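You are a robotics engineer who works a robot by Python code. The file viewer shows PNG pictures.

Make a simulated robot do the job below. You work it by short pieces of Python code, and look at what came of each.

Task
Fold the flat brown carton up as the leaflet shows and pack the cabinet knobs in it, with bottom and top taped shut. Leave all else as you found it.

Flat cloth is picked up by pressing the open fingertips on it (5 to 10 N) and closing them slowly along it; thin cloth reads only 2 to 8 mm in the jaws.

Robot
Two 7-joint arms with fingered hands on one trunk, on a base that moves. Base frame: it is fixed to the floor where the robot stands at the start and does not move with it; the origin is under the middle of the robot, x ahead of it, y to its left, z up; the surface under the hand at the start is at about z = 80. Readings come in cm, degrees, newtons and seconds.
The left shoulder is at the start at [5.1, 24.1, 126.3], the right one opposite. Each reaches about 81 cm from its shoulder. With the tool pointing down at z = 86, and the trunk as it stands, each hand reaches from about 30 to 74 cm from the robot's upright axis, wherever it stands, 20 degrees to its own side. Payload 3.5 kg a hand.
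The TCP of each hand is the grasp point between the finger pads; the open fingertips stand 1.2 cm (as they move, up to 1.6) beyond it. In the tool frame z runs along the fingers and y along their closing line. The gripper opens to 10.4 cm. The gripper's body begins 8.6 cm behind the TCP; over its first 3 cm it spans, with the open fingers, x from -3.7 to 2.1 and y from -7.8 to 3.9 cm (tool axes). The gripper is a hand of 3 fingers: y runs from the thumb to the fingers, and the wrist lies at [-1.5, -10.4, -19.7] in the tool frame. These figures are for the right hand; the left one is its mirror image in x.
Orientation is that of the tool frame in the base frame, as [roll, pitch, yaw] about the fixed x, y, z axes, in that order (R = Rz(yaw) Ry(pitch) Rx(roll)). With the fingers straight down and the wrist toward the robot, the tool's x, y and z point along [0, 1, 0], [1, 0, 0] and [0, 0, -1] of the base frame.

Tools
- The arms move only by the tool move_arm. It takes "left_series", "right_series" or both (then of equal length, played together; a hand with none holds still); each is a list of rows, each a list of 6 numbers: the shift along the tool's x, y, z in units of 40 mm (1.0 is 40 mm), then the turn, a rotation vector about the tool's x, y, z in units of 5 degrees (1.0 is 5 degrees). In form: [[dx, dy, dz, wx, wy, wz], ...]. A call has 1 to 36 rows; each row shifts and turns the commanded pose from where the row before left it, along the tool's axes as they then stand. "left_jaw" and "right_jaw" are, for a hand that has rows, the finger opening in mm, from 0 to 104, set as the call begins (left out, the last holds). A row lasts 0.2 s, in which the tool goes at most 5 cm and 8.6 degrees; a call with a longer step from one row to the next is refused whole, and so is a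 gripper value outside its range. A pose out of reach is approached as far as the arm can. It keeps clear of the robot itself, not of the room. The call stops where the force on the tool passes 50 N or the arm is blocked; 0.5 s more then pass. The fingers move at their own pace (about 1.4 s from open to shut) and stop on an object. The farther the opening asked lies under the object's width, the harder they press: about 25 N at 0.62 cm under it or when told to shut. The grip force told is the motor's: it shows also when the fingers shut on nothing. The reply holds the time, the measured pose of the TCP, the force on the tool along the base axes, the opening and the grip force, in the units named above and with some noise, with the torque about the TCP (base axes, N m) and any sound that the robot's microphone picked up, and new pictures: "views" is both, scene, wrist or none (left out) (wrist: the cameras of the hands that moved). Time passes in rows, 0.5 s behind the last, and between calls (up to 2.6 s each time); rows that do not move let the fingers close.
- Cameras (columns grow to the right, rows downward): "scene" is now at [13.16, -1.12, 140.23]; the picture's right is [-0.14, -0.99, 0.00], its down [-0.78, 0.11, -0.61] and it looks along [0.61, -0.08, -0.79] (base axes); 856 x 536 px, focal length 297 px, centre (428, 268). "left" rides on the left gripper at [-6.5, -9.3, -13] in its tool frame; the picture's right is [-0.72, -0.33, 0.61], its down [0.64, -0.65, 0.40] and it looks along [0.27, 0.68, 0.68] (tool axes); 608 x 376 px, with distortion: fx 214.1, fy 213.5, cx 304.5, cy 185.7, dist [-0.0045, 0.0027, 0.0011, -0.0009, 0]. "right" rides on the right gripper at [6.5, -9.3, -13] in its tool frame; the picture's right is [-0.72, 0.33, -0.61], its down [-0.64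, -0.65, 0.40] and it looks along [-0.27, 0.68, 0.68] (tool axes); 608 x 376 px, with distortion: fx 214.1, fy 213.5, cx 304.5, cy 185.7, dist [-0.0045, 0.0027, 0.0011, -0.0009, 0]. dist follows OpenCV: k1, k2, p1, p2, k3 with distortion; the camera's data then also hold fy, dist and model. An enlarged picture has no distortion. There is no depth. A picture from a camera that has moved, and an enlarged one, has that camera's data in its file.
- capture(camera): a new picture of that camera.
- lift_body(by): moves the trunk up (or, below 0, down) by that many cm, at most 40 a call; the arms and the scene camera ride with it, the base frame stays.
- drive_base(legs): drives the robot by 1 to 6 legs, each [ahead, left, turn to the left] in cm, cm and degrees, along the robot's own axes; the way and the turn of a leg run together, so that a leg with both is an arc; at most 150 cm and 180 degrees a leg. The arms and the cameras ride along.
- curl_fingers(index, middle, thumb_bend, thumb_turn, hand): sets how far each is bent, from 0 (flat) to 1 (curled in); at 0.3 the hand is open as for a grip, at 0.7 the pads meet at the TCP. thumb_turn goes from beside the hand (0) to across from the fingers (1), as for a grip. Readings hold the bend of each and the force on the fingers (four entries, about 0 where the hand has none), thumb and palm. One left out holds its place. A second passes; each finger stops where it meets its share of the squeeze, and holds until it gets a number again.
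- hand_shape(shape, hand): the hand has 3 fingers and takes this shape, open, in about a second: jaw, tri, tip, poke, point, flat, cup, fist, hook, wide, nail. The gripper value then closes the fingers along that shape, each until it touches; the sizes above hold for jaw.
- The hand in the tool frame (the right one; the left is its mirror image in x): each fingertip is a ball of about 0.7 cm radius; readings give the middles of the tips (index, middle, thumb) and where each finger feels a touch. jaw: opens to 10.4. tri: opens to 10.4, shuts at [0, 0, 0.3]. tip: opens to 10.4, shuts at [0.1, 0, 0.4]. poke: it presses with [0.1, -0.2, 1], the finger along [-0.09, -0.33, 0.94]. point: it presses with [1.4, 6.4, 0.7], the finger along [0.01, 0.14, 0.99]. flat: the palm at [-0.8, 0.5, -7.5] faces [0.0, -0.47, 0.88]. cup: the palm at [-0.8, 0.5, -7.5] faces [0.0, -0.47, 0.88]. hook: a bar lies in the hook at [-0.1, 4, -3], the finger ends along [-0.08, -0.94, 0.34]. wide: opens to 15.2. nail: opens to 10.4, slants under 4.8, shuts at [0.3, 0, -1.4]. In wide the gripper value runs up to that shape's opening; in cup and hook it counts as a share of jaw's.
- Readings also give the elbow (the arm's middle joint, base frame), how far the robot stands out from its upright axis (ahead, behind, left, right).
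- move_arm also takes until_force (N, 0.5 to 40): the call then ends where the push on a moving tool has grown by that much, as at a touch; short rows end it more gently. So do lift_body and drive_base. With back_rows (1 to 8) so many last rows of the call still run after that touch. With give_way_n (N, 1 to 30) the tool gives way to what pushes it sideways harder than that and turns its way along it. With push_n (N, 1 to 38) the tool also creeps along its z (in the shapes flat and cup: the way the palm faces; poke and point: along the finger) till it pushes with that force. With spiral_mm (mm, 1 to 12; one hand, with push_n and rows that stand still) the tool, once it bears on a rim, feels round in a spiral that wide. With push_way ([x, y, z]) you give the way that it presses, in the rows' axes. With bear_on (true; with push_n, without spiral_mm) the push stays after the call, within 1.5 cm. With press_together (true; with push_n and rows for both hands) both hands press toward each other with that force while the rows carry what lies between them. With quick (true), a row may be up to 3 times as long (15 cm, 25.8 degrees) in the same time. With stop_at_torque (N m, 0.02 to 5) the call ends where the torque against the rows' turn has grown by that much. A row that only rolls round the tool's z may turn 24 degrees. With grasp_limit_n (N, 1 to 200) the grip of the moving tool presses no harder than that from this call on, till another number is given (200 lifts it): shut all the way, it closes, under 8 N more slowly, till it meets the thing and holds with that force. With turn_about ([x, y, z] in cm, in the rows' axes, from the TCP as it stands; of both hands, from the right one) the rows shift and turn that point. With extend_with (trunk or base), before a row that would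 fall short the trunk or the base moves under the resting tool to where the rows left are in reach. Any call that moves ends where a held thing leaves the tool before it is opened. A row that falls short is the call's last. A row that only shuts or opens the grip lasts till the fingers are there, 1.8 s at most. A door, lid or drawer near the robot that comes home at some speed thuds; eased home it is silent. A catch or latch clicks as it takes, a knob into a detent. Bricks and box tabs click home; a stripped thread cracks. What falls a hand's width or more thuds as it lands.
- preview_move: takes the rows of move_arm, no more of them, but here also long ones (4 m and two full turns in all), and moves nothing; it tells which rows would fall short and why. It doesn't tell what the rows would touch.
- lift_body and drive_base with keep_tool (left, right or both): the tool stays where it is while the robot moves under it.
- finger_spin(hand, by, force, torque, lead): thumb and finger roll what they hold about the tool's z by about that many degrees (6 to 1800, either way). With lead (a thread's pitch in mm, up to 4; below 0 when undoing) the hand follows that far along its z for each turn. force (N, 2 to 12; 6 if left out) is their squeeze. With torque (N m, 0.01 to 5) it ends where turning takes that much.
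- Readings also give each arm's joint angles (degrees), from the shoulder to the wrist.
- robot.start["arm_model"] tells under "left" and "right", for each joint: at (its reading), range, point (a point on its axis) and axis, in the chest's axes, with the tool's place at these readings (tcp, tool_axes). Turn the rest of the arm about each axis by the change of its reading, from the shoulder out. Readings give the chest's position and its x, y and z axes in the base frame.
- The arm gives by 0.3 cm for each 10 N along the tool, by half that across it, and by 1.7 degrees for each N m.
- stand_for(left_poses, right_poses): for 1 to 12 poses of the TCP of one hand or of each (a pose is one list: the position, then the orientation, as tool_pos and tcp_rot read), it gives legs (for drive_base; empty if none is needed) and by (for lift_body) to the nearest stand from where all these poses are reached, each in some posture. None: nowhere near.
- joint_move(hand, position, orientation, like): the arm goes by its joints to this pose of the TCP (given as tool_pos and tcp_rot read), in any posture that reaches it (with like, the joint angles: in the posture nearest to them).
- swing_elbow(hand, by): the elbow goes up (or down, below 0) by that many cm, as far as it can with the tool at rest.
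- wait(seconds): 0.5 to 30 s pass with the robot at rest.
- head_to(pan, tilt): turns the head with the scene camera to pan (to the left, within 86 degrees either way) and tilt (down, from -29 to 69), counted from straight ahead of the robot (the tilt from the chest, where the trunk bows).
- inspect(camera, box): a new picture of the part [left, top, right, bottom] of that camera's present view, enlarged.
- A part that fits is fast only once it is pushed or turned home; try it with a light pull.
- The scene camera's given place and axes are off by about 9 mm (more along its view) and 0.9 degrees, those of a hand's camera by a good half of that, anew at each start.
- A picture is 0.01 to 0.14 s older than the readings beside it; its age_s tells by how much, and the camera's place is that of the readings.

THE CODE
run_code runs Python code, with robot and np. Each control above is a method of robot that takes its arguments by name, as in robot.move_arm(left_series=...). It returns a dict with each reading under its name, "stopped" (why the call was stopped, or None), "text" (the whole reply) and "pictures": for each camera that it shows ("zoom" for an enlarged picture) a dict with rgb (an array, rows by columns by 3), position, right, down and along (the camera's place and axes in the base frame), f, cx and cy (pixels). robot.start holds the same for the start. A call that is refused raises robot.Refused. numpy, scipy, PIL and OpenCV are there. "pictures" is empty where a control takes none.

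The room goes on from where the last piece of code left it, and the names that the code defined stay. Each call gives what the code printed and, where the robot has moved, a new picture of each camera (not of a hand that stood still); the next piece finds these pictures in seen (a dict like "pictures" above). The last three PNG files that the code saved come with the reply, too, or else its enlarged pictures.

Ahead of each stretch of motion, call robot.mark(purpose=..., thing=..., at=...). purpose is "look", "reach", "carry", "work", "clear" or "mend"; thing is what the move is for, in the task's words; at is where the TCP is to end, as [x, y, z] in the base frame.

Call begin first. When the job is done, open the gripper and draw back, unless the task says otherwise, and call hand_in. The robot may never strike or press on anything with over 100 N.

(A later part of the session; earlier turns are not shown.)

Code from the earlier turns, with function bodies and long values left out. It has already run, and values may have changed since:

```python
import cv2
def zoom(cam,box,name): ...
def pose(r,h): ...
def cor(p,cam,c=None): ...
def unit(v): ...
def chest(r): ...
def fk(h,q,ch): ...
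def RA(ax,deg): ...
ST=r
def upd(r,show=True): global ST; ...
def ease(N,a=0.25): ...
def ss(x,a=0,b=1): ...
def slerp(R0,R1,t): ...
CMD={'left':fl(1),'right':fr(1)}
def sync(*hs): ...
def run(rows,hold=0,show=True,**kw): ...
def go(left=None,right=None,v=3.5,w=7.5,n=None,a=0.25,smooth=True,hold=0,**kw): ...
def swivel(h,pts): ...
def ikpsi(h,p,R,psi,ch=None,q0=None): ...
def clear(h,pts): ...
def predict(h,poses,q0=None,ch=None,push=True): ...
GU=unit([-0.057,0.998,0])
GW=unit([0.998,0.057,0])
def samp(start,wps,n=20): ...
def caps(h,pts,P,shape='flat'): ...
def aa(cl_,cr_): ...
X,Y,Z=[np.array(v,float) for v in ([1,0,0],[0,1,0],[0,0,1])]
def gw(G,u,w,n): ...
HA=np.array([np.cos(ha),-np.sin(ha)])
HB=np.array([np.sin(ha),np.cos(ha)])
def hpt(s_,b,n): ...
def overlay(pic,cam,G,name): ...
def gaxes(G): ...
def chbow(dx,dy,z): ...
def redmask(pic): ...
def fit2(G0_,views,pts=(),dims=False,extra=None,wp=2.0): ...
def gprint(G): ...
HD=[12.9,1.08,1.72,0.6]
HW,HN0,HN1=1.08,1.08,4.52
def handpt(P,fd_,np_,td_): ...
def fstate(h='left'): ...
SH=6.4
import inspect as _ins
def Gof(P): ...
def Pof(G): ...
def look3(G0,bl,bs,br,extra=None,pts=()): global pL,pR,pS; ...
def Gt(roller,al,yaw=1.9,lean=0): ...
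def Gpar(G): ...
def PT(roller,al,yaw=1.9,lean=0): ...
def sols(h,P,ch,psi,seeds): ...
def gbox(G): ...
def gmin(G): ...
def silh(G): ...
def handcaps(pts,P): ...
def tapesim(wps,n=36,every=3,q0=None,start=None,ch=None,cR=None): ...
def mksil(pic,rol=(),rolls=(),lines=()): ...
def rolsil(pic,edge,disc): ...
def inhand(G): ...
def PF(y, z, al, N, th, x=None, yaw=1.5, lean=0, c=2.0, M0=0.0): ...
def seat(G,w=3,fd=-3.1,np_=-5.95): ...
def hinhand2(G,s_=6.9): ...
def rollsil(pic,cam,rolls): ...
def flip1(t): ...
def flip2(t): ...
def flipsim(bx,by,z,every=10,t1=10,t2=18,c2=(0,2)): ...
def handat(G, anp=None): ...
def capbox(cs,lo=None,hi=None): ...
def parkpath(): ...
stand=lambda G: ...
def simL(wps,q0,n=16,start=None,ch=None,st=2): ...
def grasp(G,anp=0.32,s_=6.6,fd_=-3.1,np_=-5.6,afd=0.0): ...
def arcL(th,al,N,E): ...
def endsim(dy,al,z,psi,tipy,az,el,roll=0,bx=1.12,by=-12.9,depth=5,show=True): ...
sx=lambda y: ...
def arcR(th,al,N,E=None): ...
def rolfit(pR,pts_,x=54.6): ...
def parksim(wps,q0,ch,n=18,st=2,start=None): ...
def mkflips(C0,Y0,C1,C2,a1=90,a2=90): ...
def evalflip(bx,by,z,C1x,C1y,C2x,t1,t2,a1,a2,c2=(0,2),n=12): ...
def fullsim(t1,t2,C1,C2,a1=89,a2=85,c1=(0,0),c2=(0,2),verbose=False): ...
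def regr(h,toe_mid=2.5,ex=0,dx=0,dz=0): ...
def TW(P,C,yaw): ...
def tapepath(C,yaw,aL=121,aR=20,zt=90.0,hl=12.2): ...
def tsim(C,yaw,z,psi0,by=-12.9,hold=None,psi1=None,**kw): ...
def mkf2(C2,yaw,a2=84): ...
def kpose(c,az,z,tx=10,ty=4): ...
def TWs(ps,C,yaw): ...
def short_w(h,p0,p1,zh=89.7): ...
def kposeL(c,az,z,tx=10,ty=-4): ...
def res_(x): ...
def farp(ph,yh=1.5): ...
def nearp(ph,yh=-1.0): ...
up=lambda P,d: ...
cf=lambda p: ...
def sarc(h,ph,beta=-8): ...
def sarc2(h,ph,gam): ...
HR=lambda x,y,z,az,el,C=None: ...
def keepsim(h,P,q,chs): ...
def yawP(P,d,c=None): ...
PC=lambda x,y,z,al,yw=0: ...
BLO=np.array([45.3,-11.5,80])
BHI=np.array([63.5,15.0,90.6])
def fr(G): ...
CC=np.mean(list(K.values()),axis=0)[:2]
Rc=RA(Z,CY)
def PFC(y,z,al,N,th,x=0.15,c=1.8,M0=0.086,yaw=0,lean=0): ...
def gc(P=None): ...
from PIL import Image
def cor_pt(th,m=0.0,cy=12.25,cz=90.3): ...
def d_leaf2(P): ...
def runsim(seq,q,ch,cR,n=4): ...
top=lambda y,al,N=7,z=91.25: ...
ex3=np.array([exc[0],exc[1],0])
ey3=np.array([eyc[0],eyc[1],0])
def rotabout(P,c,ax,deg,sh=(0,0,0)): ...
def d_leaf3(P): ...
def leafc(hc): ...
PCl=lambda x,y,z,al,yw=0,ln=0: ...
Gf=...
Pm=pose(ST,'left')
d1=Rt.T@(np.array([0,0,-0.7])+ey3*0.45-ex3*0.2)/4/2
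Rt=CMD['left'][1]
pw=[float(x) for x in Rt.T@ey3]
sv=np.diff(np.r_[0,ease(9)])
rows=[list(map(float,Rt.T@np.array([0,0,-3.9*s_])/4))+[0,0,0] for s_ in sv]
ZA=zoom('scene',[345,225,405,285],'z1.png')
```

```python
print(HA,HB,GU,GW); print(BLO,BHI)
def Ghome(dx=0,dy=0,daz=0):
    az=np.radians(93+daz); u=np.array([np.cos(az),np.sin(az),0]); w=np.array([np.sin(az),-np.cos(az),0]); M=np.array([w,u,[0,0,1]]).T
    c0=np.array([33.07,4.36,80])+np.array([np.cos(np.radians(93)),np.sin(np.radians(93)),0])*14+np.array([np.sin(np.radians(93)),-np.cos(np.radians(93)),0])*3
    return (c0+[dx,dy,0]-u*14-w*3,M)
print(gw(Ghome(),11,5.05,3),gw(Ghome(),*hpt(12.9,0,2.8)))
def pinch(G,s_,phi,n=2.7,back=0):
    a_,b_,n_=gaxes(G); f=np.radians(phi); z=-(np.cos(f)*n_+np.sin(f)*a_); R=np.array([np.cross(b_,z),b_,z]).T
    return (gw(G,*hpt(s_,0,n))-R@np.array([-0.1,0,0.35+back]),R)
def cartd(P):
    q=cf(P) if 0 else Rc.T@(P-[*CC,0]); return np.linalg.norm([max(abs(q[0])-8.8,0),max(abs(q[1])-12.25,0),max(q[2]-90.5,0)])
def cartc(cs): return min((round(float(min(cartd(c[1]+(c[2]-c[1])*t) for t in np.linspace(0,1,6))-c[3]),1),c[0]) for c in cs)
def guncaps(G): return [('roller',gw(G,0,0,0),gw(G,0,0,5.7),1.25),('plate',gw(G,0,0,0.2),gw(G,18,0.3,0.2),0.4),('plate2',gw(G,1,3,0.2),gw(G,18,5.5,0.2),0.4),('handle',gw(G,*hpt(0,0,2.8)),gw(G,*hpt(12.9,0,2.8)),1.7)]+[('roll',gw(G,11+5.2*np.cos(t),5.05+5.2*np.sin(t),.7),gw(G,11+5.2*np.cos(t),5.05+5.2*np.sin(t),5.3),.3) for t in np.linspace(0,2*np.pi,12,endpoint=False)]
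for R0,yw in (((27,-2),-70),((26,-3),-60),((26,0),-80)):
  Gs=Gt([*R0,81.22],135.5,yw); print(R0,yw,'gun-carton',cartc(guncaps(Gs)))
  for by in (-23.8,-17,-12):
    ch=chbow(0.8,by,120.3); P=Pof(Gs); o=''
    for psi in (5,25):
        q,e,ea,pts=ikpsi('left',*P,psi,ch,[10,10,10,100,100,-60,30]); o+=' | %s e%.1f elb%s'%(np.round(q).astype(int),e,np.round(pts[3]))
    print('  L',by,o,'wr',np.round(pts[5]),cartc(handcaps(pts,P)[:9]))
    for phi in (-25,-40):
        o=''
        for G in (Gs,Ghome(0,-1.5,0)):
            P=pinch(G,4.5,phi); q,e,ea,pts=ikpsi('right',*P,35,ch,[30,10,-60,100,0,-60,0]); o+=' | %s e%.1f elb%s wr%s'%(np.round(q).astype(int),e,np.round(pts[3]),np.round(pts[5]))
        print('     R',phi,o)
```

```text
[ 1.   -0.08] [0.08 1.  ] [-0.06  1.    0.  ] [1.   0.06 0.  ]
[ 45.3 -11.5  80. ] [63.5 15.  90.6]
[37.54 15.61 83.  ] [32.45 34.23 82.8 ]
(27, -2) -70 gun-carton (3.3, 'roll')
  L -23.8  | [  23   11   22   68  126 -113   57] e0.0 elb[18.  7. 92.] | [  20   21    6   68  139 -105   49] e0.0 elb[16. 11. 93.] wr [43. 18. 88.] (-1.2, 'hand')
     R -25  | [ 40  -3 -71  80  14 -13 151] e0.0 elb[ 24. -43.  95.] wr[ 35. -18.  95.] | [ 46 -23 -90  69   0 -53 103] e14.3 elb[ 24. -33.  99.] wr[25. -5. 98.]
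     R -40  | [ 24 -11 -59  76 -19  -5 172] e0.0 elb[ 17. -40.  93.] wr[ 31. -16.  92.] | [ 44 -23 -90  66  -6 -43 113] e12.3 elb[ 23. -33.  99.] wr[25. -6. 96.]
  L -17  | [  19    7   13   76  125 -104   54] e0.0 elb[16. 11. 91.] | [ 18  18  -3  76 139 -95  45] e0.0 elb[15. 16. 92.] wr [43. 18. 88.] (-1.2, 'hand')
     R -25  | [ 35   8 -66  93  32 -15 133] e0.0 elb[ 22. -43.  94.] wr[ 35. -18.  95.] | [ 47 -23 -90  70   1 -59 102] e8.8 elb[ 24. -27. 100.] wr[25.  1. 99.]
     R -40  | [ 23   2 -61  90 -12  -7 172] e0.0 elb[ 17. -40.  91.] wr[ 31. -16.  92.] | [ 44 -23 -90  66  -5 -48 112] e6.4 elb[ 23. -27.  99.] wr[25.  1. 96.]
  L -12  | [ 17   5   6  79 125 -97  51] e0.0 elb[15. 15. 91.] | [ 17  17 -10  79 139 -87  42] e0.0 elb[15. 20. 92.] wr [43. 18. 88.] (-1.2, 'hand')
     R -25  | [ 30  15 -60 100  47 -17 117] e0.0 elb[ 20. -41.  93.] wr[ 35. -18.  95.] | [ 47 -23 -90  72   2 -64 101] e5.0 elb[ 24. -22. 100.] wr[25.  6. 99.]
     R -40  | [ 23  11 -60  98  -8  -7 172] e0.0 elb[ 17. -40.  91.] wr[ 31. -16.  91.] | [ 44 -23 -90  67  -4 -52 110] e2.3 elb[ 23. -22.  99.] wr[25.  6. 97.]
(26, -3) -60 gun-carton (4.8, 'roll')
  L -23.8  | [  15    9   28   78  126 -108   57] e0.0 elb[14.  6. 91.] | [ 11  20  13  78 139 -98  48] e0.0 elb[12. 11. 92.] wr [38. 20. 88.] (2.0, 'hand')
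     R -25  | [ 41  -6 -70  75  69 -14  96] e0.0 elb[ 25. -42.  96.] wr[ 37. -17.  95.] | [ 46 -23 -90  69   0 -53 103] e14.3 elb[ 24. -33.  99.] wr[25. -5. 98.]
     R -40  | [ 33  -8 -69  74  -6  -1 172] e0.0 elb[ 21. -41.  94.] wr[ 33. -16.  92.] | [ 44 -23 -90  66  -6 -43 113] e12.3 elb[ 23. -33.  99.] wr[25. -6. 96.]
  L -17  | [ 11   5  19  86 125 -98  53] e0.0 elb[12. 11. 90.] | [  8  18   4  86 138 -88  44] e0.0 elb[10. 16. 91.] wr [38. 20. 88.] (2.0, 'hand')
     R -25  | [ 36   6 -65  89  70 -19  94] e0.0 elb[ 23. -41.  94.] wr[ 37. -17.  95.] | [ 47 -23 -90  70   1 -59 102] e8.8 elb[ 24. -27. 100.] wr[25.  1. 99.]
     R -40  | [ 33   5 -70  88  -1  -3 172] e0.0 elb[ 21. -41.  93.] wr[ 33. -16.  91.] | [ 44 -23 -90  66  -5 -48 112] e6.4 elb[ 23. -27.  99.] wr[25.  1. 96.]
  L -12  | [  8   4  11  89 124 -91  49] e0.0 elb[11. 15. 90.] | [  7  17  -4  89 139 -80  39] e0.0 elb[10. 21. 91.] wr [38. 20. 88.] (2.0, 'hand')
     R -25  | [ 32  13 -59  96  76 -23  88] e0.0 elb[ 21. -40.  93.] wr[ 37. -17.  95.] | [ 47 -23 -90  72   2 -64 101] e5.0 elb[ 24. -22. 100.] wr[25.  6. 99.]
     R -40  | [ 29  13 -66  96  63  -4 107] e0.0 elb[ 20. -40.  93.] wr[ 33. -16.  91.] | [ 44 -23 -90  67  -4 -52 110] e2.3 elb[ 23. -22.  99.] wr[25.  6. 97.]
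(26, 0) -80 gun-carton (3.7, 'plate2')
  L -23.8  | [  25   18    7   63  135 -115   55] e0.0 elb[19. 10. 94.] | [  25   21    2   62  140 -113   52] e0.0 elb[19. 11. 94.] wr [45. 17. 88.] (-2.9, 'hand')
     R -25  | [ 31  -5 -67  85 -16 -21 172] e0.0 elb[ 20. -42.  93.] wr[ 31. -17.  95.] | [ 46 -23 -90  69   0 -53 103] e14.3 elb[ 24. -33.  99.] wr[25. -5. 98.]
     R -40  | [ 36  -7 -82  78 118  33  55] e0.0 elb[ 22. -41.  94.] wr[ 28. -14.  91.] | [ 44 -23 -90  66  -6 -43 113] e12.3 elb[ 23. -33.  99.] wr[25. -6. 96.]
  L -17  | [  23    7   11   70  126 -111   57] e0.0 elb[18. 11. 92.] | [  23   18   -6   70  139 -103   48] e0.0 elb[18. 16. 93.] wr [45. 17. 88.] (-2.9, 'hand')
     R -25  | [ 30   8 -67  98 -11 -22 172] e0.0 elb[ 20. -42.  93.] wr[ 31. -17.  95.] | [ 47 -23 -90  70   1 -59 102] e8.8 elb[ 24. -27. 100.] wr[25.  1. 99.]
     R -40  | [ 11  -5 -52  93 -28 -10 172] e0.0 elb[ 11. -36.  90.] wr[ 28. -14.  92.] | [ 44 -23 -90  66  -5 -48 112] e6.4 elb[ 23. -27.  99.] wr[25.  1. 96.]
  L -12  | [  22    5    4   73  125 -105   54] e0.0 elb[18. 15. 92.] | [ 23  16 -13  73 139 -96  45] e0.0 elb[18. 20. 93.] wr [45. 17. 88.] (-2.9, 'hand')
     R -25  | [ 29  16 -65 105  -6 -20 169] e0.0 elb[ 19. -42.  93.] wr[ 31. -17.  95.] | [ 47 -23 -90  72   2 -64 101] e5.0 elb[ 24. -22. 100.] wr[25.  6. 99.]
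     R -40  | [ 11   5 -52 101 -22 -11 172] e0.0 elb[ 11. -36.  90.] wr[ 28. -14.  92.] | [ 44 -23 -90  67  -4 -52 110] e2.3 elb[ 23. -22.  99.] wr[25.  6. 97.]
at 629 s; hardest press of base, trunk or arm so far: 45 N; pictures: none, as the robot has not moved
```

```python
def lsim(seq,q,ch,cR=None,n=4,push=True,fr=None):
    P0=seq[0]
    for w in seq[1:]:
        if np.isscalar(w): q,e,ea,pts=ikpsi('left',*P0,w,ch,q); b=P0; lab='swing'; lw=clear('left',pts)['lwall']
        else:
            pr=predict('left',samp(P0,[w],n),q,ch,push=push); q,e,ea,pts=pr[-1]; b=P0=w; lab=''; lw=min(clear('left',x[3])['lwall'] for x in pr)
        hc=handcaps(pts,b); g=Gpar(Gof(b))
        print('  ',lab,g[0],g[1],g[2],np.round(q).astype(int),'psi',round(swivel('left',pts)),'elb',np.round(pts[3]),'wr',np.round(pts[5]),'lw %.1f'%lw,'' if cR is None else 'aa %.1f %s %s'%aa(hc,cR),'cart',cartc(hc[:9]+guncaps(Gof(b))),'ERR %.1f'%e if e>.15 else '')
    return q
sync('left'); qL=np.array(ST['left_joint angles']); ch=chest(ST)
cR=caps('right',fk('right',np.array(ST['right_joint angles']),ch)[2],pose(ST,'right'),'flat')
U=[PCl(0,-15.0,86,10),PCl(0,-16,92,30),PCl(-2,-15,98,62,-5)]
q=lsim([CMD['left']]+U,qL,ch,cR)
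sh=np.array([0,16.8,0]); ch7=(ch[0]+sh,ch[1]); P3=(U[-1][0]+sh,U[-1][1])
R0=np.array([24.5,-1.5]); YS=-55
V=[PT([45,0,97],85,-12),PT([34,-1,92],115,-35),PT([*R0,84],135.5,YS),PT([*R0,81.2],135.5,YS)]
print('no swing'); q2=lsim([P3]+V,q,ch7)
for ps_ in (35,15): print('swing',ps_); q2=lsim([P3,ps_]+V,q,ch7)
```

```text
[ 58.48 -13.23  86.  ] 10.0 10.2 [ 70 -17 -88  42   7 -53 104] psi 71 elb [ 33. -11. 107.] wr [ 48. -33. 100.] lw 33.8 aa 0.1 elb wr cart (1.5, 'roller') 
    [ 58.65 -14.21  92.  ] 30.0 10.2 [ 76  -1 -78  74   9 -62 111] psi 68 elb [ 36.  -3. 110.] wr [ 47. -29. 111.] lw 33.8 aa 7.3 elb hand cart (2.8, 'roller') 
    [ 56.51 -13.58  98.  ] 62.0 5.2 [ 76  23 -63 109  14 -56 128] psi 63 elb [ 35.  10. 111.] wr [ 43. -15. 121.] lw 22.1 aa 11.9 roller palm cart (6.7, 'roller') 
no swing
    [45. -0. 97.] 85.0 -12.0 [ 56  43 -50 138  15 -38 142] psi 60 elb [ 27.  36. 106.] wr [ 33.  12. 118.] lw -3.4  cart (5.2, 'roller') 
    [34. -1. 92.] 115.0 -35.0 [ 23  60 -37 130  21  21 155] psi 71 elb [ 14.  42. 105.] wr [ 33.  22. 106.] lw -9.4  cart (5.5, 'roll') 
    [24.5 -1.5 84. ] 135.5 -55.0 [ 26  53 -58 104  15  57 171] psi 79 elb [ 15.  40. 101.] wr [34. 22. 90.] lw -9.1  cart (5.8, 'hand') 
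    [24.5 -1.5 81.2] 135.5 -55.0 [ 25  50 -59  98  13  61 170] psi 79 elb [ 15.  39. 100.] wr [34. 22. 88.] lw -6.4  cart (4.4, 'hand') 
swing 35
   swing [56.51  3.22 98.  ] 62.0 5.2 [ 58   9 -40 109  13 -62 100] psi 35 elb [ 32.  20. 102.] wr [ 43.   2. 121.] lw 12.0  cart (6.2, 'roller') 
    [45. -0. 97.] 85.0 -12.0 [ 40  26 -29 138  32 -48 111] psi 36 elb [24. 29. 98.] wr [ 33.  12. 118.] lw 3.7  cart (5.2, 'roller') 
    [34. -1. 92.] 115.0 -35.0 [ 49  69 -69 130  53  30 127] psi 88 elb [ 17.  44. 111.] wr [ 33.  22. 106.] lw -11.4  cart (5.5, 'roll') 
    [24.5 -1.5 84. ] 135.5 -55.0 [ 47  57 -86 104  32  62 156] psi 96 elb [ 20.  41. 106.] wr [34. 22. 90.] lw -10.9  cart (5.8, 'hand') 
    [24.5 -1.5 81.2] 135.5 -55.0 [ 45  54 -87  98  31  66 156] psi 97 elb [ 20.  40. 104.] wr [34. 22. 88.] lw -7.7  cart (4.4, 'hand') 
swing 15
   swing [56.51  3.22 98.  ] 62.0 5.2 [ 49  -4 -27 109  10 -65  82] psi 15 elb [29. 14. 99.] wr [ 43.   2. 121.] lw 17.0  cart (6.2, 'roller') 
    [45. -0. 97.] 85.0 -12.0 [ 34  14 -21 138  37 -55  96] psi 22 elb [23. 24. 95.] wr [ 33.  12. 118.] lw 9.0  cart (5.2, 'roller') 
    [34. -1. 92.] 115.0 -35.0 [  6  29  -6 130 119 -36  50] psi 33 elb [10. 31. 93.] wr [ 33.  22. 106.] lw -0.4  cart (5.5, 'roll') 
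    [24.5 -1.5 84. ] 135.5 -55.0 [  0  19  -7 104 140 -67  37] psi 27 elb [ 7. 27. 91.] wr [34. 22. 90.] lw 3.8  cart (5.8, 'hand') 
    [24.5 -1.5 81.2] 135.5 -55.0 [  1  18  -7  98 140 -71  34] psi 27 elb [ 7. 26. 91.] wr [34. 22. 88.] lw 6.8  cart (4.4, 'hand')
at 629 s; hardest press of base, trunk or arm so far: 45 N; pictures: none, as the robot has not moved
```

```python
sh=np.array([0,15.8,0]); ch7=(ch[0]+sh,ch[1])
U=[PCl(0,-15.0,86,10),PCl(0,-16,92,30),PCl(-3,-16,98,62,-12)]
q=lsim([CMD['left']]+U,qL,ch,cR)
P3=(U[-1][0]+sh,U[-1][1])
for V in ([PT([46,-3,96],85,-22),PT([35,-4,90],115,-45),PT([*R0,84],135.5,YS),PT([*R0,81.2],135.5,YS)],
          [PT([44,-4,95],85,-30),PT([33,-4,89],115,-52),PT([*R0,84],135.5,YS),PT([*R0,81.2],135.5,YS)]):
    for ps_ in (15,5): print('swing',ps_); q2=lsim([P3,ps_]+V,q,ch7)
```

```text
[ 58.48 -13.23  86.  ] 10.0 10.2 [ 70 -17 -88  42   7 -53 104] psi 71 elb [ 33. -11. 107.] wr [ 48. -33. 100.] lw 33.8 aa 0.1 elb wr cart (1.5, 'roller') 
    [ 58.65 -14.21  92.  ] 30.0 10.2 [ 76  -1 -78  74   9 -62 111] psi 68 elb [ 36.  -3. 110.] wr [ 47. -29. 111.] lw 33.8 aa 7.3 elb hand cart (2.8, 'roller') 
    [ 55.7  -14.74  98.  ] 62.0 -1.8 [ 76  25 -63 112  19 -52 125] psi 64 elb [ 34.  11. 111.] wr [ 42. -14. 121.] lw 21.4 aa 11.7 roller hand cart (6.9, 'roller') 
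swing 15
   swing [55.7   1.06 98.  ] 62.0 -1.8 [ 48  -3 -27 112  18 -66  78] psi 15 elb [29. 13. 99.] wr [ 42.   2. 121.] lw 18.0  cart (6.2, 'roller') 
    [46. -3. 96.] 85.0 -22.0 [ 35  15 -22 130  53 -50  85] psi 23 elb [24. 23. 95.] wr [ 37.  10. 117.] lw 9.9  cart (4.2, 'roller') 
    [35. -4. 90.] 115.0 -45.0 [ 14  21  -9 118 119 -50  48] psi 25 elb [14. 26. 92.] wr [ 38.  19. 104.] lw 5.6  cart (3.1, 'roll') 
    [24.5 -1.5 84. ] 135.5 -55.0 [  0  18  -4 104 138 -69  40] psi 26 elb [ 7. 25. 91.] wr [34. 22. 90.] lw 7.3  cart (5.8, 'hand') 
    [24.5 -1.5 81.2] 135.5 -55.0 [  0  17  -4  98 139 -73  36] psi 25 elb [ 7. 25. 91.] wr [34. 22. 88.] lw 8.4  cart (4.4, 'hand') 
swing 5
   swing [55.7   1.06 98.  ] 62.0 -1.8 [ 45 -10 -21 112  16 -68  69] psi 5 elb [28. 10. 98.] wr [ 42.   2. 121.] lw 18.0  cart (6.2, 'roller') 
    [46. -3. 96.] 85.0 -22.0 [ 33   8 -17 130  53 -57  79] psi 14 elb [23. 19. 94.] wr [ 37.  10. 117.] lw 13.3  cart (4.2, 'roller') 
    [35. -4. 90.] 115.0 -45.0 [ 14  16  -6 118 115 -54  51] psi 19 elb [14. 24. 91.] wr [ 38.  19. 104.] lw 8.3  cart (3.1, 'roll') 
    [24.5 -1.5 84. ] 135.5 -55.0 [  0  14   0 104 134 -72  43] psi 21 elb [ 7. 23. 91.] wr [34. 22. 90.] lw 9.3  cart (5.8, 'hand') 
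    [24.5 -1.5 81.2] 135.5 -55.0 [  0  13  -1  98 135 -76  39] psi 20 elb [ 7. 23. 91.] wr [34. 22. 88.] lw 10.1  cart (4.4, 'hand') 
swing 15
   swing [55.7   1.06 98.  ] 62.0 -1.8 [ 48  -3 -27 112  18 -66  78] psi 15 elb [29. 13. 99.] wr [ 42.   2. 121.] lw 18.0  cart (6.2, 'roller') 
    [44. -4. 95.] 85.0 -30.0 [ 34  17 -23 130  64 -49  79] psi 25 elb [23. 24. 95.] wr [ 37.  11. 116.] lw 8.7  cart (3.6, 'roller') 
    [33. -4. 89.] 115.0 -52.0 [ 15  20 -11 116 123 -56  46] psi 25 elb [14. 26. 92.] wr [ 39.  18. 103.] lw 6.0  cart (3.2, 'roll') 
    [24.5 -1.5 84. ] 135.5 -55.0 [  0  18  -4 104 139 -69  39] psi 26 elb [ 7. 25. 91.] wr [34. 22. 90.] lw 7.3  cart (5.8, 'hand') 
    [24.5 -1.5 81.2] 135.5 -55.0 [  0  17  -5  98 139 -73  35] psi 25 elb [ 7. 25. 91.] wr [34. 22. 88.] lw 8.2  cart (4.4, 'hand') 
swing 5
   swing [55.7   1.06 98.  ] 62.0 -1.8 [ 45 -10 -21 112  16 -68  69] psi 5 elb [28. 10. 98.] wr [ 42.   2. 121.] lw 18.0  cart (6.2, 'roller') 
    [44. -4. 95.] 85.0 -30.0 [ 31   9 -18 130  63 -57  74] psi 16 elb [22. 20. 94.] wr [ 37.  11. 116.] lw 12.5  cart (3.6, 'roller') 
    [33. -4. 89.] 115.0 -52.0 [ 14  15  -7 116 118 -60  49] psi 18 elb [14. 24. 91.] wr [ 39.  18. 103.] lw 8.8  cart (3.2, 'roll') 
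    [24.5 -1.5 84. ] 135.5 -55.0 [  0  14   0 104 134 -72  43] psi 20 elb [ 7. 23. 91.] wr [34. 22. 90.] lw 9.6  cart (5.8, 'hand') 
    [24.5 -1.5 81.2] 135.5 -55.0 [  0  13  -1  98 134 -76  39] psi 20 elb [ 7. 23. 91.] wr [34. 22. 88.] lw 10.3  cart (4.4, 'hand')
at 629 s; hardest press of base, trunk or arm so far: 45 N; pictures: none, as the robot has not moved
```

```python
robot.mark(purpose='clear',thing='tape gun off the carton',at=[float(x) for x in U[-1][0]])
r=go(left=U,v=2.8,w=5.0,hold=0); print(gc()); fstate()
ZA=zoom('scene',[335,215,405,315],'z1.png')
ZB=zoom('scene',[220,205,400,325],'z2.png')
```

```text
t 633.0 stopped: None
  L [56.97, -30.22, 117.84] [152.9, 70.9, 77.1] F [-0.7, 1.3, -4.5] M [-0.59, -0.06, 0.03] gap 6.63 grip 28.4 ff [12.6, 17.2, 0.1, 0.0, 15.4, 12.3] 
     q [72.9, 24.8, -60.5, 112.3, 19.5, -51.5, 121.9] elb [34.32, 10.95, 109.58]
  R [42.73, -4.2, 84.5] [154.5, 0.0, 121.9] F [0.5, -2.0, 12.7] M [0.67, -0.91, -0.09] gap 0.02 grip 0.0 ff [4.9, 8.3, 0.0, 0.1, 0.0, 0.0] 
     q [28.1, -8.1, -68.0, 91.4, -25.5, -58.5, 46.9] elb [19.02, -40.8, 92.67]
  chest [5.68, -23.72, 120.31] [0.9916, 0.0017, -0.1296] out [58.3, 24.0, 41.3, 30.1] base [0.81, -23.84, -0.1]
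  >> left_touch: [[-0.75, -0.72, -5.38], [0.87, -0.95, -5.84], [-4.28, -1.49, -7.01]]
  >> right_touch: [[1.26, 9.38, -1.98], [-1.09, 10.29, -1.46], -]
  >> left joints allow a turn about the tool's z of: [360.0, -120.0]
  >> heard: snap
  >> hardest press of base, trunk or arm so far: 45 N
  >> stops so far: 1
(array([ -2.88, -15.77,  97.87]), np.float64(62.4), np.float64(-12.1), np.float64(-0.1))
bend [0.95, 0.99, 0.85, 0.06] fd [-3.2 -3.3 -0.4] np [-4.  -4.5 -7.5] x [-0.57  1.02 -7.38] ff [12.6, 17.2, 0.1, 0.0, 15.4, 12.3]
  touch fd,np,x [[-3.2, -4.4, -0.75], [-3.6, -4.7, 0.87], [-4.6, -5.5, -4.28]]
at 633 s; hardest press of base, trunk or arm so far: 45 N; pictures: scene, right, left, z1.png, z2.png
```

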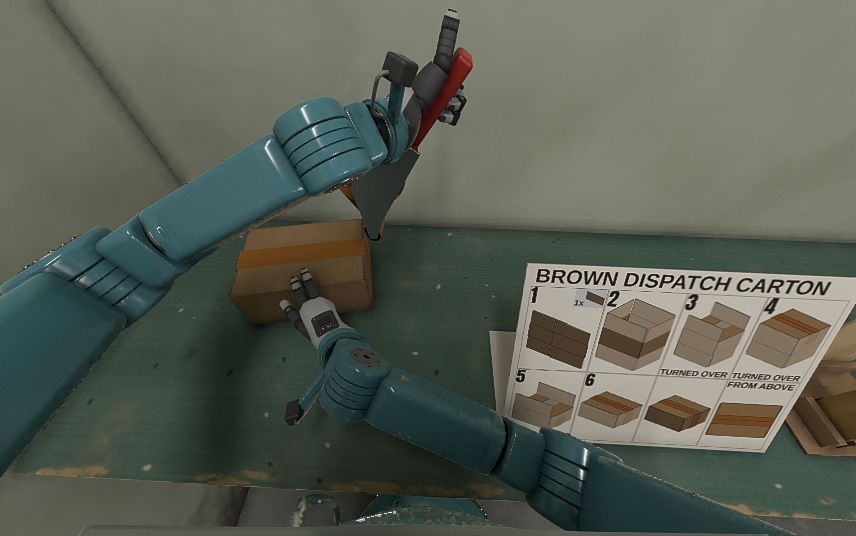

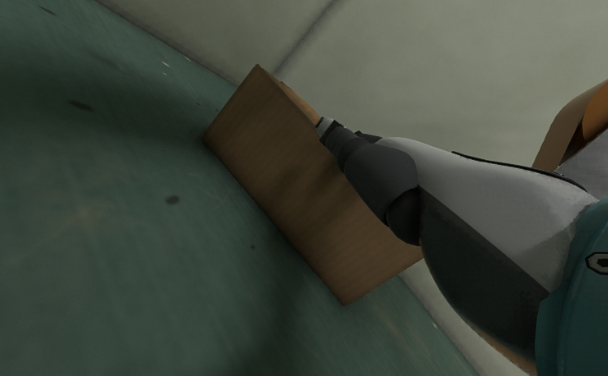

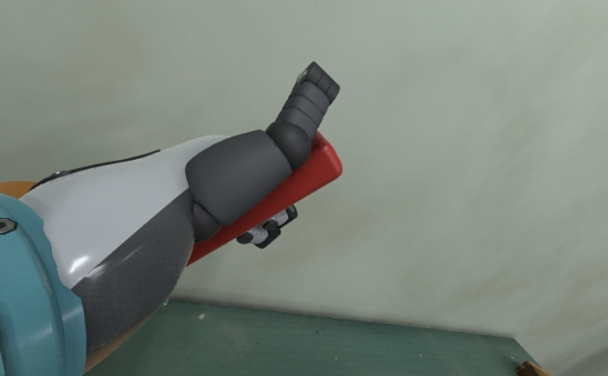

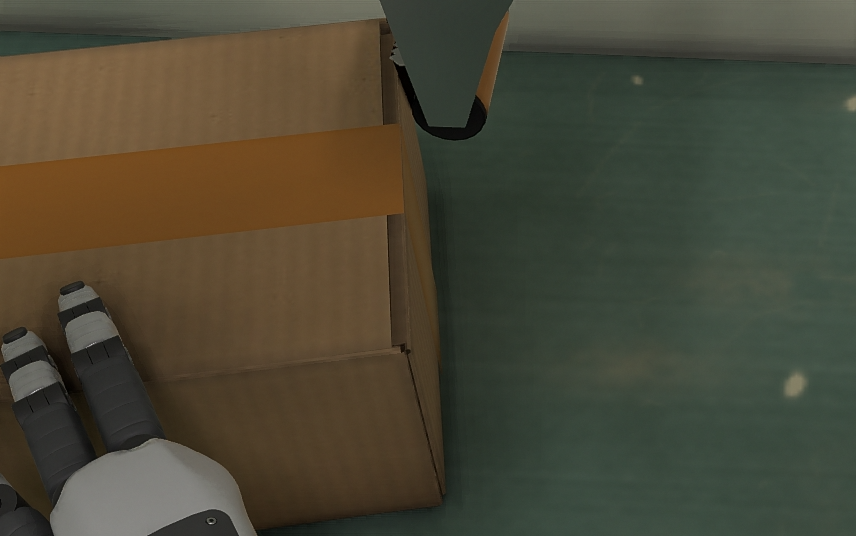

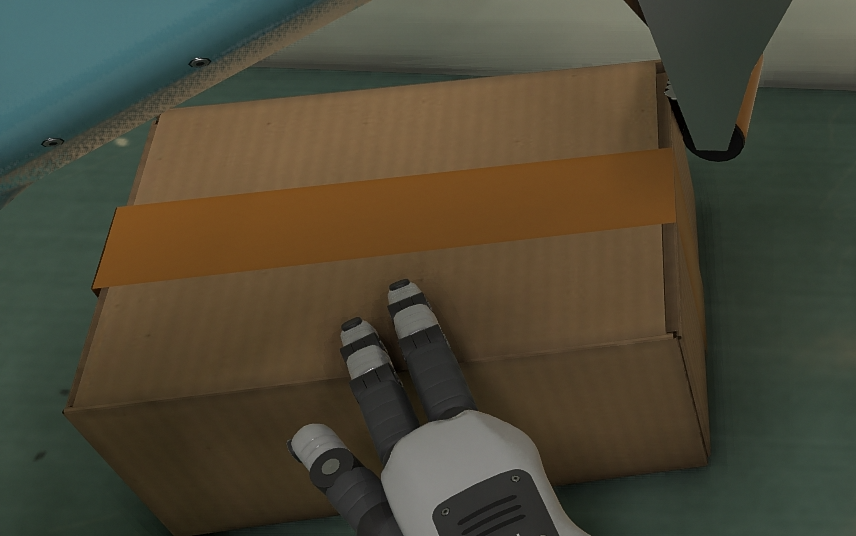

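```python
acc=[]
for i in range(4):
    ZA=robot.inspect(camera='scene',box=[345,235,395,290])['pictures']['zoom']; acc.append(np.asarray(ZA['rgb']).astype(float))
A=np.mean(acc,0); ZA=dict(ZA); pc=cor(ZA,'scene')
def rectwall(A,pc,ywall,name,gain=2.2):
    xs=np.linspace(-10,10,600); zs=np.linspace(91.5,79,375); XX,ZZ=np.meshgrid(xs,zs)
    Pw=np.array([CC[0],CC[1],0])+np.stack([XX,np.full_like(XX,ywall),ZZ],-1)@Rc.T
    D=Pw-np.array(pc['position']); z=D@np.array(pc['along']); u=pc['cx']+pc['f']*(D@np.array(pc['right']))/z; v=pc['cy']+pc.get('fy',pc['f'])*(D@np.array(pc['down']))/z
    o=cv2.remap(A.astype('float32'),u.astype('float32'),v.astype('float32'),cv2.INTER_LINEAR); Image.fromarray(np.clip(o*gain,0,255).astype('uint8')).save(name); return o
o=rectwall(A,pc,-12.3,'z2.png')
sat=(A[...,0]-A[...,2])/(A.sum(-1)+1); Image.fromarray(np.clip((sat-0.15)/0.35*255,0,255).astype('uint8')).save('z3.png')
Image.fromarray(np.clip(A*2.0,0,255).astype('uint8')).save('z1.png')
```

```text
at 633 s; hardest press of base, trunk or arm so far: 45 N; pictures: z2.png, z3.png, z1.png
```

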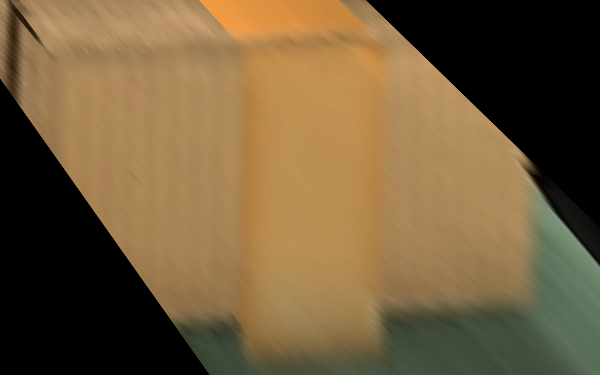

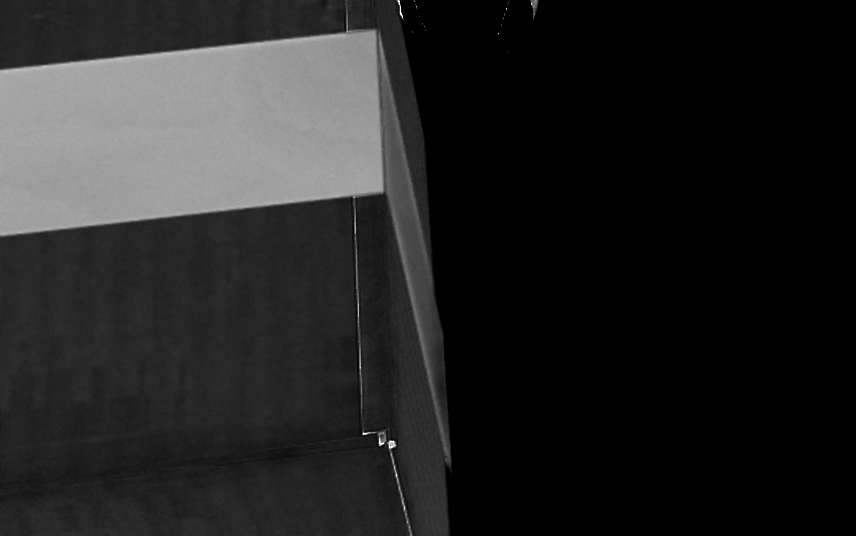

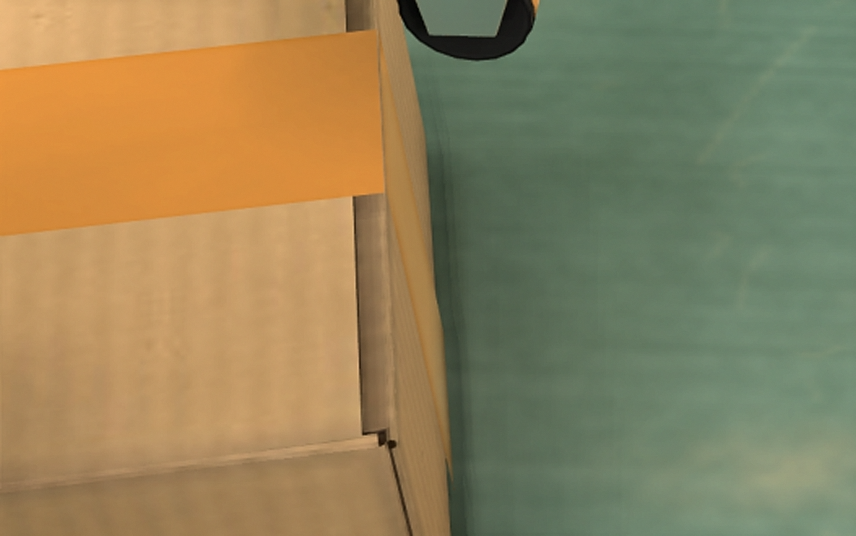

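```python
an=np.linspace(0,2*np.pi,24,endpoint=False)
GALL=[(0,-.6,0),(0,.6,0),(-.3,0,0),(1.35,-.32,0),(4.54,.19,0),(18.11,.34,0),(18.67,5.91,0),(5.73,4.97,0)]+[(11+5.4*np.cos(x),5.05+5.4*np.sin(x),.5) for x in an]+[(1.22*np.cos(x),1.22*np.sin(x),.5) for x in an]
def tipG(Gs,Gh,tau,lift=0.0):
    n_=Gs[1][:,2].copy(); n_[2]=0; n_=unit(n_); h_=np.cross(Z,n_); c=gw(Gs,0,0,0.5); c[2]=80
    def pure(t):
        R_=RA(h_,-t); return (c+R_@(Gs[0]-c),R_@Gs[1])
    G9=pure(90); daz=np.degrees(np.arctan2(Gh[1][1,1],Gh[1][0,1])-np.arctan2(G9[1][1,1],G9[1][0,1]))
    m9=gw(G9,14,3,0); sh_=gw(Gh,14,3,0)-m9; sh_[2]=0
    k=ss(np.clip((tau-25)/65,0,1)); G=pure(tau); m=gw(G,14,3,0); Rz=RA(Z,daz*k); G=(m+Rz@(G[0]-m)+sh_*k,Rz@G[1])
    lo=min(gw(G,*x)[2] for x in GALL); return (G[0]+[0,0,80+lift-lo],G[1])
def rsim(seq,q,ch,n=4,push=True,shape='jaw',cL=None,Gs_=None):
    P0=seq[0]
    for i,w in enumerate(seq[1:]):
        if np.isscalar(w): q,e,ea,pts=ikpsi('right',*P0,w,ch,q); b=P0; lab='swing'
        else:
            pr=predict('right',samp(P0,[w],n),q,ch,push=push); q,e,ea,pts=pr[-1]; b=P0=w; lab=''
        hc=caps('right',pts,b,shape)
        print('  ',lab,np.round(b[0],1),np.round(q).astype(int),'psi',round(swivel('right',pts)),'elb',np.round(pts[3]),'wr',np.round(pts[5]),'leaf',leafc(hc),'bench %.1f'%clear('right',pts)['bench'],'cart',cartc(hc),'' if cL is None else 'aa %.1f %s %s'%aa(hc,cL),'ERR %.1f'%e if e>.15 else '')
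    return q
Gs=Gt([*R0,81.22],135.5,YS); Gh=Ghome(-0.5,-0.8,0)
for t in (0,20,40,60,80,90):
    G=tipG(Gs,Gh,t); print(t,np.round(gw(G,0,0,3),1),np.round(gw(G,11,5.05,3),1),np.round(gw(G,*hpt(12.9,0,2.8)),1),cartc(guncaps(G)))
sync('right'); PR=CMD['right']; ch=chest(ST); ch8=(ch[0]+[0,15.8,0],ch[1])
for phi in (-25,-35):
    print('phi',phi); P2=pinch(Gs,4.5,phi); Ppre=pinch(Gs,4.5,phi,back=8)
    Rw=slerp(PR[1],P2[1],0.35); Pw=(np.array([36,-14,91.]),Rw)
    q=predict('right',[PR]*3,None,ch8,push=False)[-1][0]
    q=rsim([PR,(PR[0]+[-1,-1,2.5],PR[1]),Pw,Ppre,P2]+[pinch(tipG(Gs,Gh,t),4.5,phi) for t in (20,40,60,75,90)],q,ch8)
```

```text
0 [24.5 -1.5 81.3] [33.8  5.  85.4] [ 42.4  11.3 101.6] (6.4, 'roll')
20 [24.2 -1.  82.1] [32.7  6.6 85.9] [ 38.1  17.4 101. ] (7.1, 'roll')
40 [25.1 -0.2 82.6] [32.6  8.8 85.7] [34.7 23.5 98. ] (6.8, 'roll')
60 [28.9  1.5 82.8] [34.9 11.8 84.9] [33.1 29.3 92.8] (4.3, 'roll')
80 [32.2  3.1 83. ] [36.9 14.2 83.7] [32.3 32.8 86.3] (3.0, 'roll')
90 [32.6  3.6 83. ] [37.  14.8 83. ] [31.9 33.4 82.8] (3.1, 'roll')
phi -25
    [41.7 -5.2 87. ] [ 24  22 -61 125 -13 -61  42] psi 33 elb [ 17. -41.  93.] wr [ 27. -16. 100.] leaf (6.0, 'elb') bench 6.0 cart (-0.6, 'fing2')  
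    [ 36. -14.  91.] [ 17  48 -39 138  39 -51  58] psi 56 elb [ 14. -53.  99.] wr [ 29. -30. 105.] leaf (6.7, 'wr') bench 12.9 cart (5.8, 'fing2')  
    [40.3  0.6 92.6] [ 21  18 -41  97  94 -43  64] psi 30 elb [ 17. -39.  92.] wr [ 39. -22.  92.] leaf (3.0, 'fore') bench 5.4 cart (0.4, 'fing')  
    [38.   7.9 95.1] [ 24  11 -49  99  78 -36  79] psi 25 elb [ 18. -35.  92.] wr [ 36. -14.  95.] leaf (5.0, 'elb') bench 5.0 cart (1.4, 'fing')  
    [34.9 12.2 95.1] [ 32   9 -61 108  40 -44 109] psi 30 elb [ 22. -34.  93.] wr [ 33.  -9. 101.] leaf (4.1, 'elb') bench 6.4 cart (3.1, 'fing')  
    [32.9 16.8 93.3] [ 47   1 -77 105  23 -56 125] psi 43 elb [ 27. -30.  97.] wr [ 30.  -3. 104.] leaf (3.4, 'elb') bench 10.3 cart (4.7, 'fing')  
    [32.9 21.4 89.8] [ 57 -12 -87  90  22 -63 120] psi 53 elb [ 30. -23. 101.] wr [ 28.   5. 105.] leaf (9.0, 'elb') bench 14.7 cart (6.8, 'palm')  
    [33.2 23.9 86.7] [ 60 -22 -93  76  20 -65 114] psi 59 elb [ 29. -18. 104.] wr [ 27.  10. 103.] leaf (14.2, 'elb') bench 16.9 cart (8.6, 'palm')  
    [33.  25.  83.1] [ 55 -23 -98  65  11 -70 108] psi 59 elb [ 27. -18. 102.] wr [28. 10. 97.] leaf (14.7, 'elb') bench 10.5 cart (11.0, 'palm')  ERR 9.3
phi -35
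    [41.7 -5.2 87. ] [ 24  22 -61 125 -13 -61  42] psi 33 elb [ 17. -41.  93.] wr [ 27. -16. 100.] leaf (6.0, 'elb') bench 6.0 cart (-0.6, 'fing2')  
    [ 36. -14.  91.] [ 15  49 -39 137  38 -46  60] psi 58 elb [ 13. -54.  99.] wr [ 29. -31. 104.] leaf (6.2, 'wr') bench 13.4 cart (5.8, 'fing2')  
    [39.2  0.7 91.6] [ 16  18 -43  97 102 -33  58] psi 28 elb [ 14. -40.  91.] wr [ 35. -21.  89.] leaf (4.5, 'fore') bench 2.8 cart (1.9, 'fing')  
    [37.9  7.8 95.1] [ 22  13 -54 100  83 -23  79] psi 26 elb [ 17. -36.  91.] wr [ 33. -14.  92.] leaf (4.7, 'elb') bench 4.8 cart (1.9, 'fing')  
    [34.9 12.2 95.1] [ 23   8 -59 108  35 -36 110] psi 22 elb [ 17. -33.  91.] wr [ 30. -10.  98.] leaf (4.9, 'elb') bench 4.7 cart (3.4, 'fing')  
    [32.9 16.7 93.2] [ 35   2 -72 106  14 -50 124] psi 30 elb [ 22. -30.  94.] wr [ 28.  -4. 101.] leaf (5.2, 'elb') bench 6.8 cart (4.8, 'fing')  
    [32.9 21.3 89.8] [ 48  -9 -84  92  12 -56 123] psi 44 elb [ 27. -25.  98.] wr [ 28.   3. 102.] leaf (7.7, 'elb') bench 11.1 cart (6.4, 'palm')  
    [33.2 23.8 86.6] [ 52 -17 -90  80  10 -58 117] psi 50 elb [ 27. -20. 100.] wr [ 27.   8. 101.] leaf (11.8, 'elb') bench 13.3 cart (7.8, 'palm')  
    [33. 25. 83.] [ 52 -23 -97  69   4 -61 114] psi 54 elb [ 26. -18. 101.] wr [25. 10. 97.] leaf (14.9, 'elb') bench 11.1 cart (10.0, 'palm')  ERR 2.4
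at 633 s; hardest press of base, trunk or arm so far: 45 N; pictures: none, as the robot has not moved
```

```python
for by in (-8,-6,-4):
  chb=(ch[0]+[0,by+23.84,0],ch[1])
  for phi,s_ in ((-35,4.5),(-40,4.8),(-45,5.2)):
    q,e,ea,pts=ikpsi('right',*pinch(Gh,s_,phi),55,chb,[52,-20,-97,69,4,-61,114]); q2,e2,_,p2=ikpsi('right',*pinch(Gs,s_,phi),28,chb,[22,13,-54,100,83,-23,79])
    print(by,phi,np.round(q).astype(int),'e%.1f'%e,np.round(pts[5]),'|',np.round(q2).astype(int),np.round(p2[3]),np.round(p2[5]),'bench %.1f'%clear('right',p2)['bench'])
qL=np.array(ST['left_joint angles']); sync('left'); PL=CMD['left']
Pw=(np.array([35,-15,91.]),slerp(PR[1],pinch(Gs,4.8,-40)[1],0.3))
print('right retreat'); qR=rsim([PR,(PR[0]+[-1.5,-1,2.5],PR[1]),Pw],np.array(ST['right_joint angles']),ch,shape='flat')
cRw=caps('right',fk('right',qR,ch)[2],Pw,'jaw')
q=lsim([PL,12],qL,ch,cRw)
by=-5; sh=np.array([0,by+23.84,0]); chb=(ch[0]+sh,ch[1])
pr=predict('right',[Pw]*4,qR,chb); print(np.round(pr[-1][0]),np.round(pr[-1][3][3])); cRw=caps('right',pr[-1][3],Pw,'jaw')
V=[PT([44,-2,96],85,-26),PT([33,-3,89.5],115,-48),PT([*R0,84],135.5,YS),PT([*R0,81.2],135.5,YS)]
q=lsim([(PL[0]+sh,PL[1])]+V,q,chb,cRw)
```

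```text
-8 -35 [ 47 -23 -92  71  -1 -62 108] e0.5 [24. 11. 98.] | [ 23  14 -56 100  84 -21  80] [ 17. -37.  92.] [ 33. -14.  92.] bench 5.0
-8 -40 [ 52 -23 -98  70   1 -57 120] e0.0 [24. 10. 97.] | [ 23  14 -58 100  86 -15  79] [ 17. -37.  92.] [ 32. -13.  92.] bench 4.9
-8 -45 [ 51 -21 -99  70  -3 -52 125] e0.0 [25.  9. 96.] | [ 23  14 -61  99  90  -9  78] [ 17. -37.  92.] [ 31. -13.  91.] bench 4.9
-6 -35 [ 53 -21 -97  76   4 -64 115] e0.0 [24. 11. 98.] | [ 21  16 -53 102  86 -24  77] [ 16. -36.  92.] [ 33. -14.  92.] bench 5.0
-6 -40 [ 52 -19 -98  77   1 -59 120] e0.0 [24. 10. 97.] | [ 20  16 -55 102  89 -18  76] [ 16. -36.  92.] [ 32. -13.  92.] bench 5.0
-6 -45 [ 51 -17 -99  77  -3 -54 125] e0.0 [25.  9. 96.] | [ 20  16 -58 102  94 -11  74] [ 16. -36.  91.] [ 31. -13.  91.] bench 4.9
-4 -35 [ 53 -17 -97  81   3 -65 115] e0.0 [24. 11. 98.] | [ 19  18 -49 104  88 -27  75] [ 15. -35.  92.] [ 33. -14.  92.] bench 5.2
-4 -40 [ 52 -15 -98  82   0 -61 120] e0.0 [24. 10. 97.] | [ 18  18 -51 104  92 -20  74] [ 15. -35.  92.] [ 32. -13.  92.] bench 5.3
-4 -45 [ 51 -13 -98  82  -4 -56 125] e0.0 [25.  9. 96.] | [ 18  18 -54 104  97 -14  71] [ 15. -35.  91.] [ 31. -13.  91.] bench 4.9
right retreat
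    [41.2 -5.2 87. ] [ 38  -3 -78  99 -20 -69  56] psi 33 elb [ 23. -43.  95.] wr [ 27. -16. 100.] leaf (3.0, 'elb') bench 7.8 cart (0.9, 'fing')  
    [ 35. -15.  91.] [ 34  23 -68 130   7 -63  79] psi 40 elb [ 21. -57.  95.] wr [ 27. -31. 104.] leaf (4.8, 'elb') bench 7.9 cart (4.2, 'fing')  
   swing [ 55.78 -14.49  97.87] 62.4 -1.9 [ 47  -5 -25 112  18 -66  75] psi 12 elb [29. -3. 98.] wr [ 42. -14. 121.] lw 33.8 aa 8.2 elb thumb cart (6.7, 'roller') 
[ 27.  68. -57. 141.  24. -32.  78.] [ 14. -56. 108.]
    [44. -2. 96.] 85.0 -26.0 [ 35  13 -24 132  53 -51  85] psi 22 elb [24. 25. 95.] wr [ 36.  12. 117.] lw 7.7 aa 9.5 roller fing2 cart (4.4, 'roller') 
    [33.  -3.  89.5] 115.0 -48.0 [ 14  20 -13 120 118 -49  47] psi 24 elb [13. 29. 92.] wr [ 37.  19. 103.] lw 3.4 aa 7.6 roller fing2 cart (3.6, 'roll') 
    [24.5 -1.5 84. ] 135.5 -55.0 [  0  16  -8 104 136 -66  38] psi 22 elb [ 7. 27. 91.] wr [34. 22. 90.] lw 4.9 aa 12.0 roller thumb cart (5.8, 'hand') 
    [24.5 -1.5 81.2] 135.5 -55.0 [  1  15  -8  99 137 -70  34] psi 21 elb [ 7. 26. 91.] wr [34. 22. 88.] lw 6.4 aa 13.1 roll fing2 cart (4.4, 'hand')
at 633 s; hardest press of base, trunk or arm so far: 45 N; pictures: none, as the robot has not moved
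```

```python
PHI=-40; SP=4.8
sync('right'); PR=CMD['right']
Pw=(np.array([37.5,-15,90.5]),slerp(PR[1],pinch(Gs,SP,PHI)[1],0.3))
robot.mark(purpose='clear',thing='carton',at=[float(x) for x in Pw[0]])
r=go(right=[(PR[0]+[-1.5,-1,2.8],PR[1]),Pw],v=3.0,w=6,show=False); print(ST['right_joint angles'],ST['right_elbow'],r['stopped'],'leaf',d_leaf3(np.array(ST['right_elbow']))-6.3)
r=upd(robot.hand_shape(shape='jaw',hand='right'),False); print(ST['right_finger_gap'],ST['right_ft_force'])
robot.mark(purpose='carry',thing='tape gun back to its place',at=[float(x) for x in Pof(Gs)[0]])
pts=fk('left',np.array(ST['left_joint angles']),chest(ST))[2]; p2=ikpsi('left',*pose(ST,'left'),8)[3]; dz=p2[3][2]-pts[3][2]; print('dz',dz)
r=upd(robot.swing_elbow(hand='left',by=float(dz)),False); pts=fk('left',np.array(ST['left_joint angles']),chest(ST))[2]; print(ST['left_joint angles'],ST['left_elbow'],'psi',swivel('left',pts),r['stopped'])
```

```text
[25.1, 16.1, -54.6, 124.7, 13.6, -65.7, 62.8] [18.4, -53.77, 92.04] None leaf 5.240000000000006
9.68 [0.7, -1.1, -0.8]
dz -11.454215410213365
[55.4, 10.2, -38.4, 112.3, 20.5, -59.9, 95.0] [31.36, 3.98, 101.84] psi 33.65863862774994 None
at 639 s; hardest press of base, trunk or arm so far: 45 N; pictures: scene, right
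```

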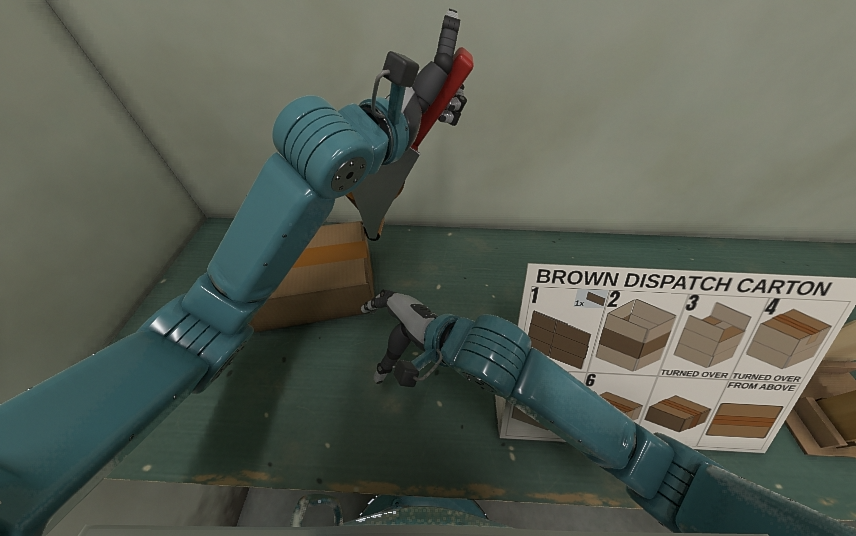

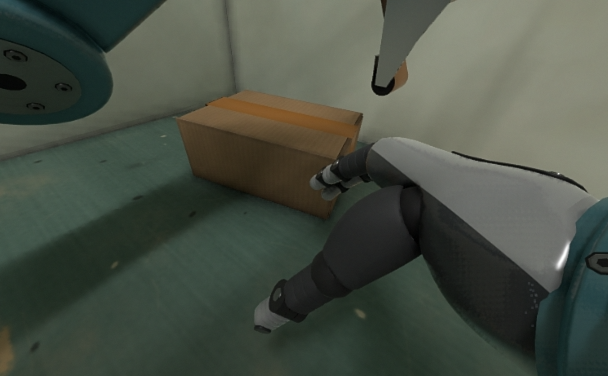

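```python
ZR=zoom('right',[190,75,380,193],'z1.png')
r=upd(robot.drive_base(legs=[[0,18.0,0]],keep_tool='right')); sync()
pts=fk('left',np.array(ST['left_joint angles']),chest(ST))[2]; p2=ikpsi('left',*pose(ST,'left'),8)[3]; dz=p2[3][2]-pts[3][2]; print('dz',dz)
r=upd(robot.swing_elbow(hand='left',by=float(dz)),False); pts=fk('left',np.array(ST['left_joint angles']),chest(ST))[2]; print(ST['left_joint angles'],ST['left_elbow'],'psi',swivel('left',pts),r['stopped']); print(r['text'][-400:])
```

```text
t 642.8 stopped: None
  L [56.96, -11.98, 117.66] [153.5, 71.0, 77.7] F [-0.4, 0.1, -3.2] M [-0.57, -0.08, 0.0] gap 6.63 grip 28.7 ff [12.7, 17.4, 0.0, 0.0, 15.3, 12.4] 
     q [55.4, 10.2, -38.4, 112.3, 20.5, -59.9, 95.0] elb [31.12, 22.18, 101.45]
  R [37.43, -14.94, 89.88] [173.8, -37.8, 108.7] F [0.6, -0.3, -0.5] M [0.01, 0.01, 0.04] gap 10.09 grip 0.1 ff [0.0, 0.0, 0.1, 0.0, 0.0, 0.0] 
     q [16.3, 54.2, -38.5, 135.4, 40.3, -44.0, 56.6] elb [13.19, -53.36, 101.51]
  chest [5.6, -5.67, 120.35] [0.9915, 0.0043, -0.1299] out [58.4, 24.0, 34.2, 54.7] base [1.15, -5.57, 0.3]
  >> left_touch: [[-0.68, -0.8, -5.48], [0.86, -0.92, -5.86], [-4.33, -1.52, -7.01]]
  >> hardest press of base, trunk or arm so far: 45 N
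  >> stops so far: 1
dz -3.5386306662450835
[47.7, -1.5, -27.3, 112.3, 18.9, -64.8, 79.1] [28.95, 16.48, 98.98] psi 16.19746268054482 None
3, 40.3, -43.9, 56.6]
right_elbow: [12.91, -53.18, 101.55]
trunk travel left (down, up): [-29.7, 45.7]
robot x, y, heading: [1.15, -5.56, 0.4]
stands out: [58.3, 24.0, 30.0, 54.7]
chest position: [5.59, -5.65, 120.39]
chest axes: [[0.9916, 0.0044, -0.1296], [-0.0044, 1.0, 0.0001], [0.1296, 0.0005, 0.9916]]
head pan, tilt: [0.0, 50.0]
hardest press of base, trunk or arm so far: 45 N
stops so far: 1
at 644 s; hardest press of base, trunk or arm so far: 45 N; pictures: scene, left, z1.png
```

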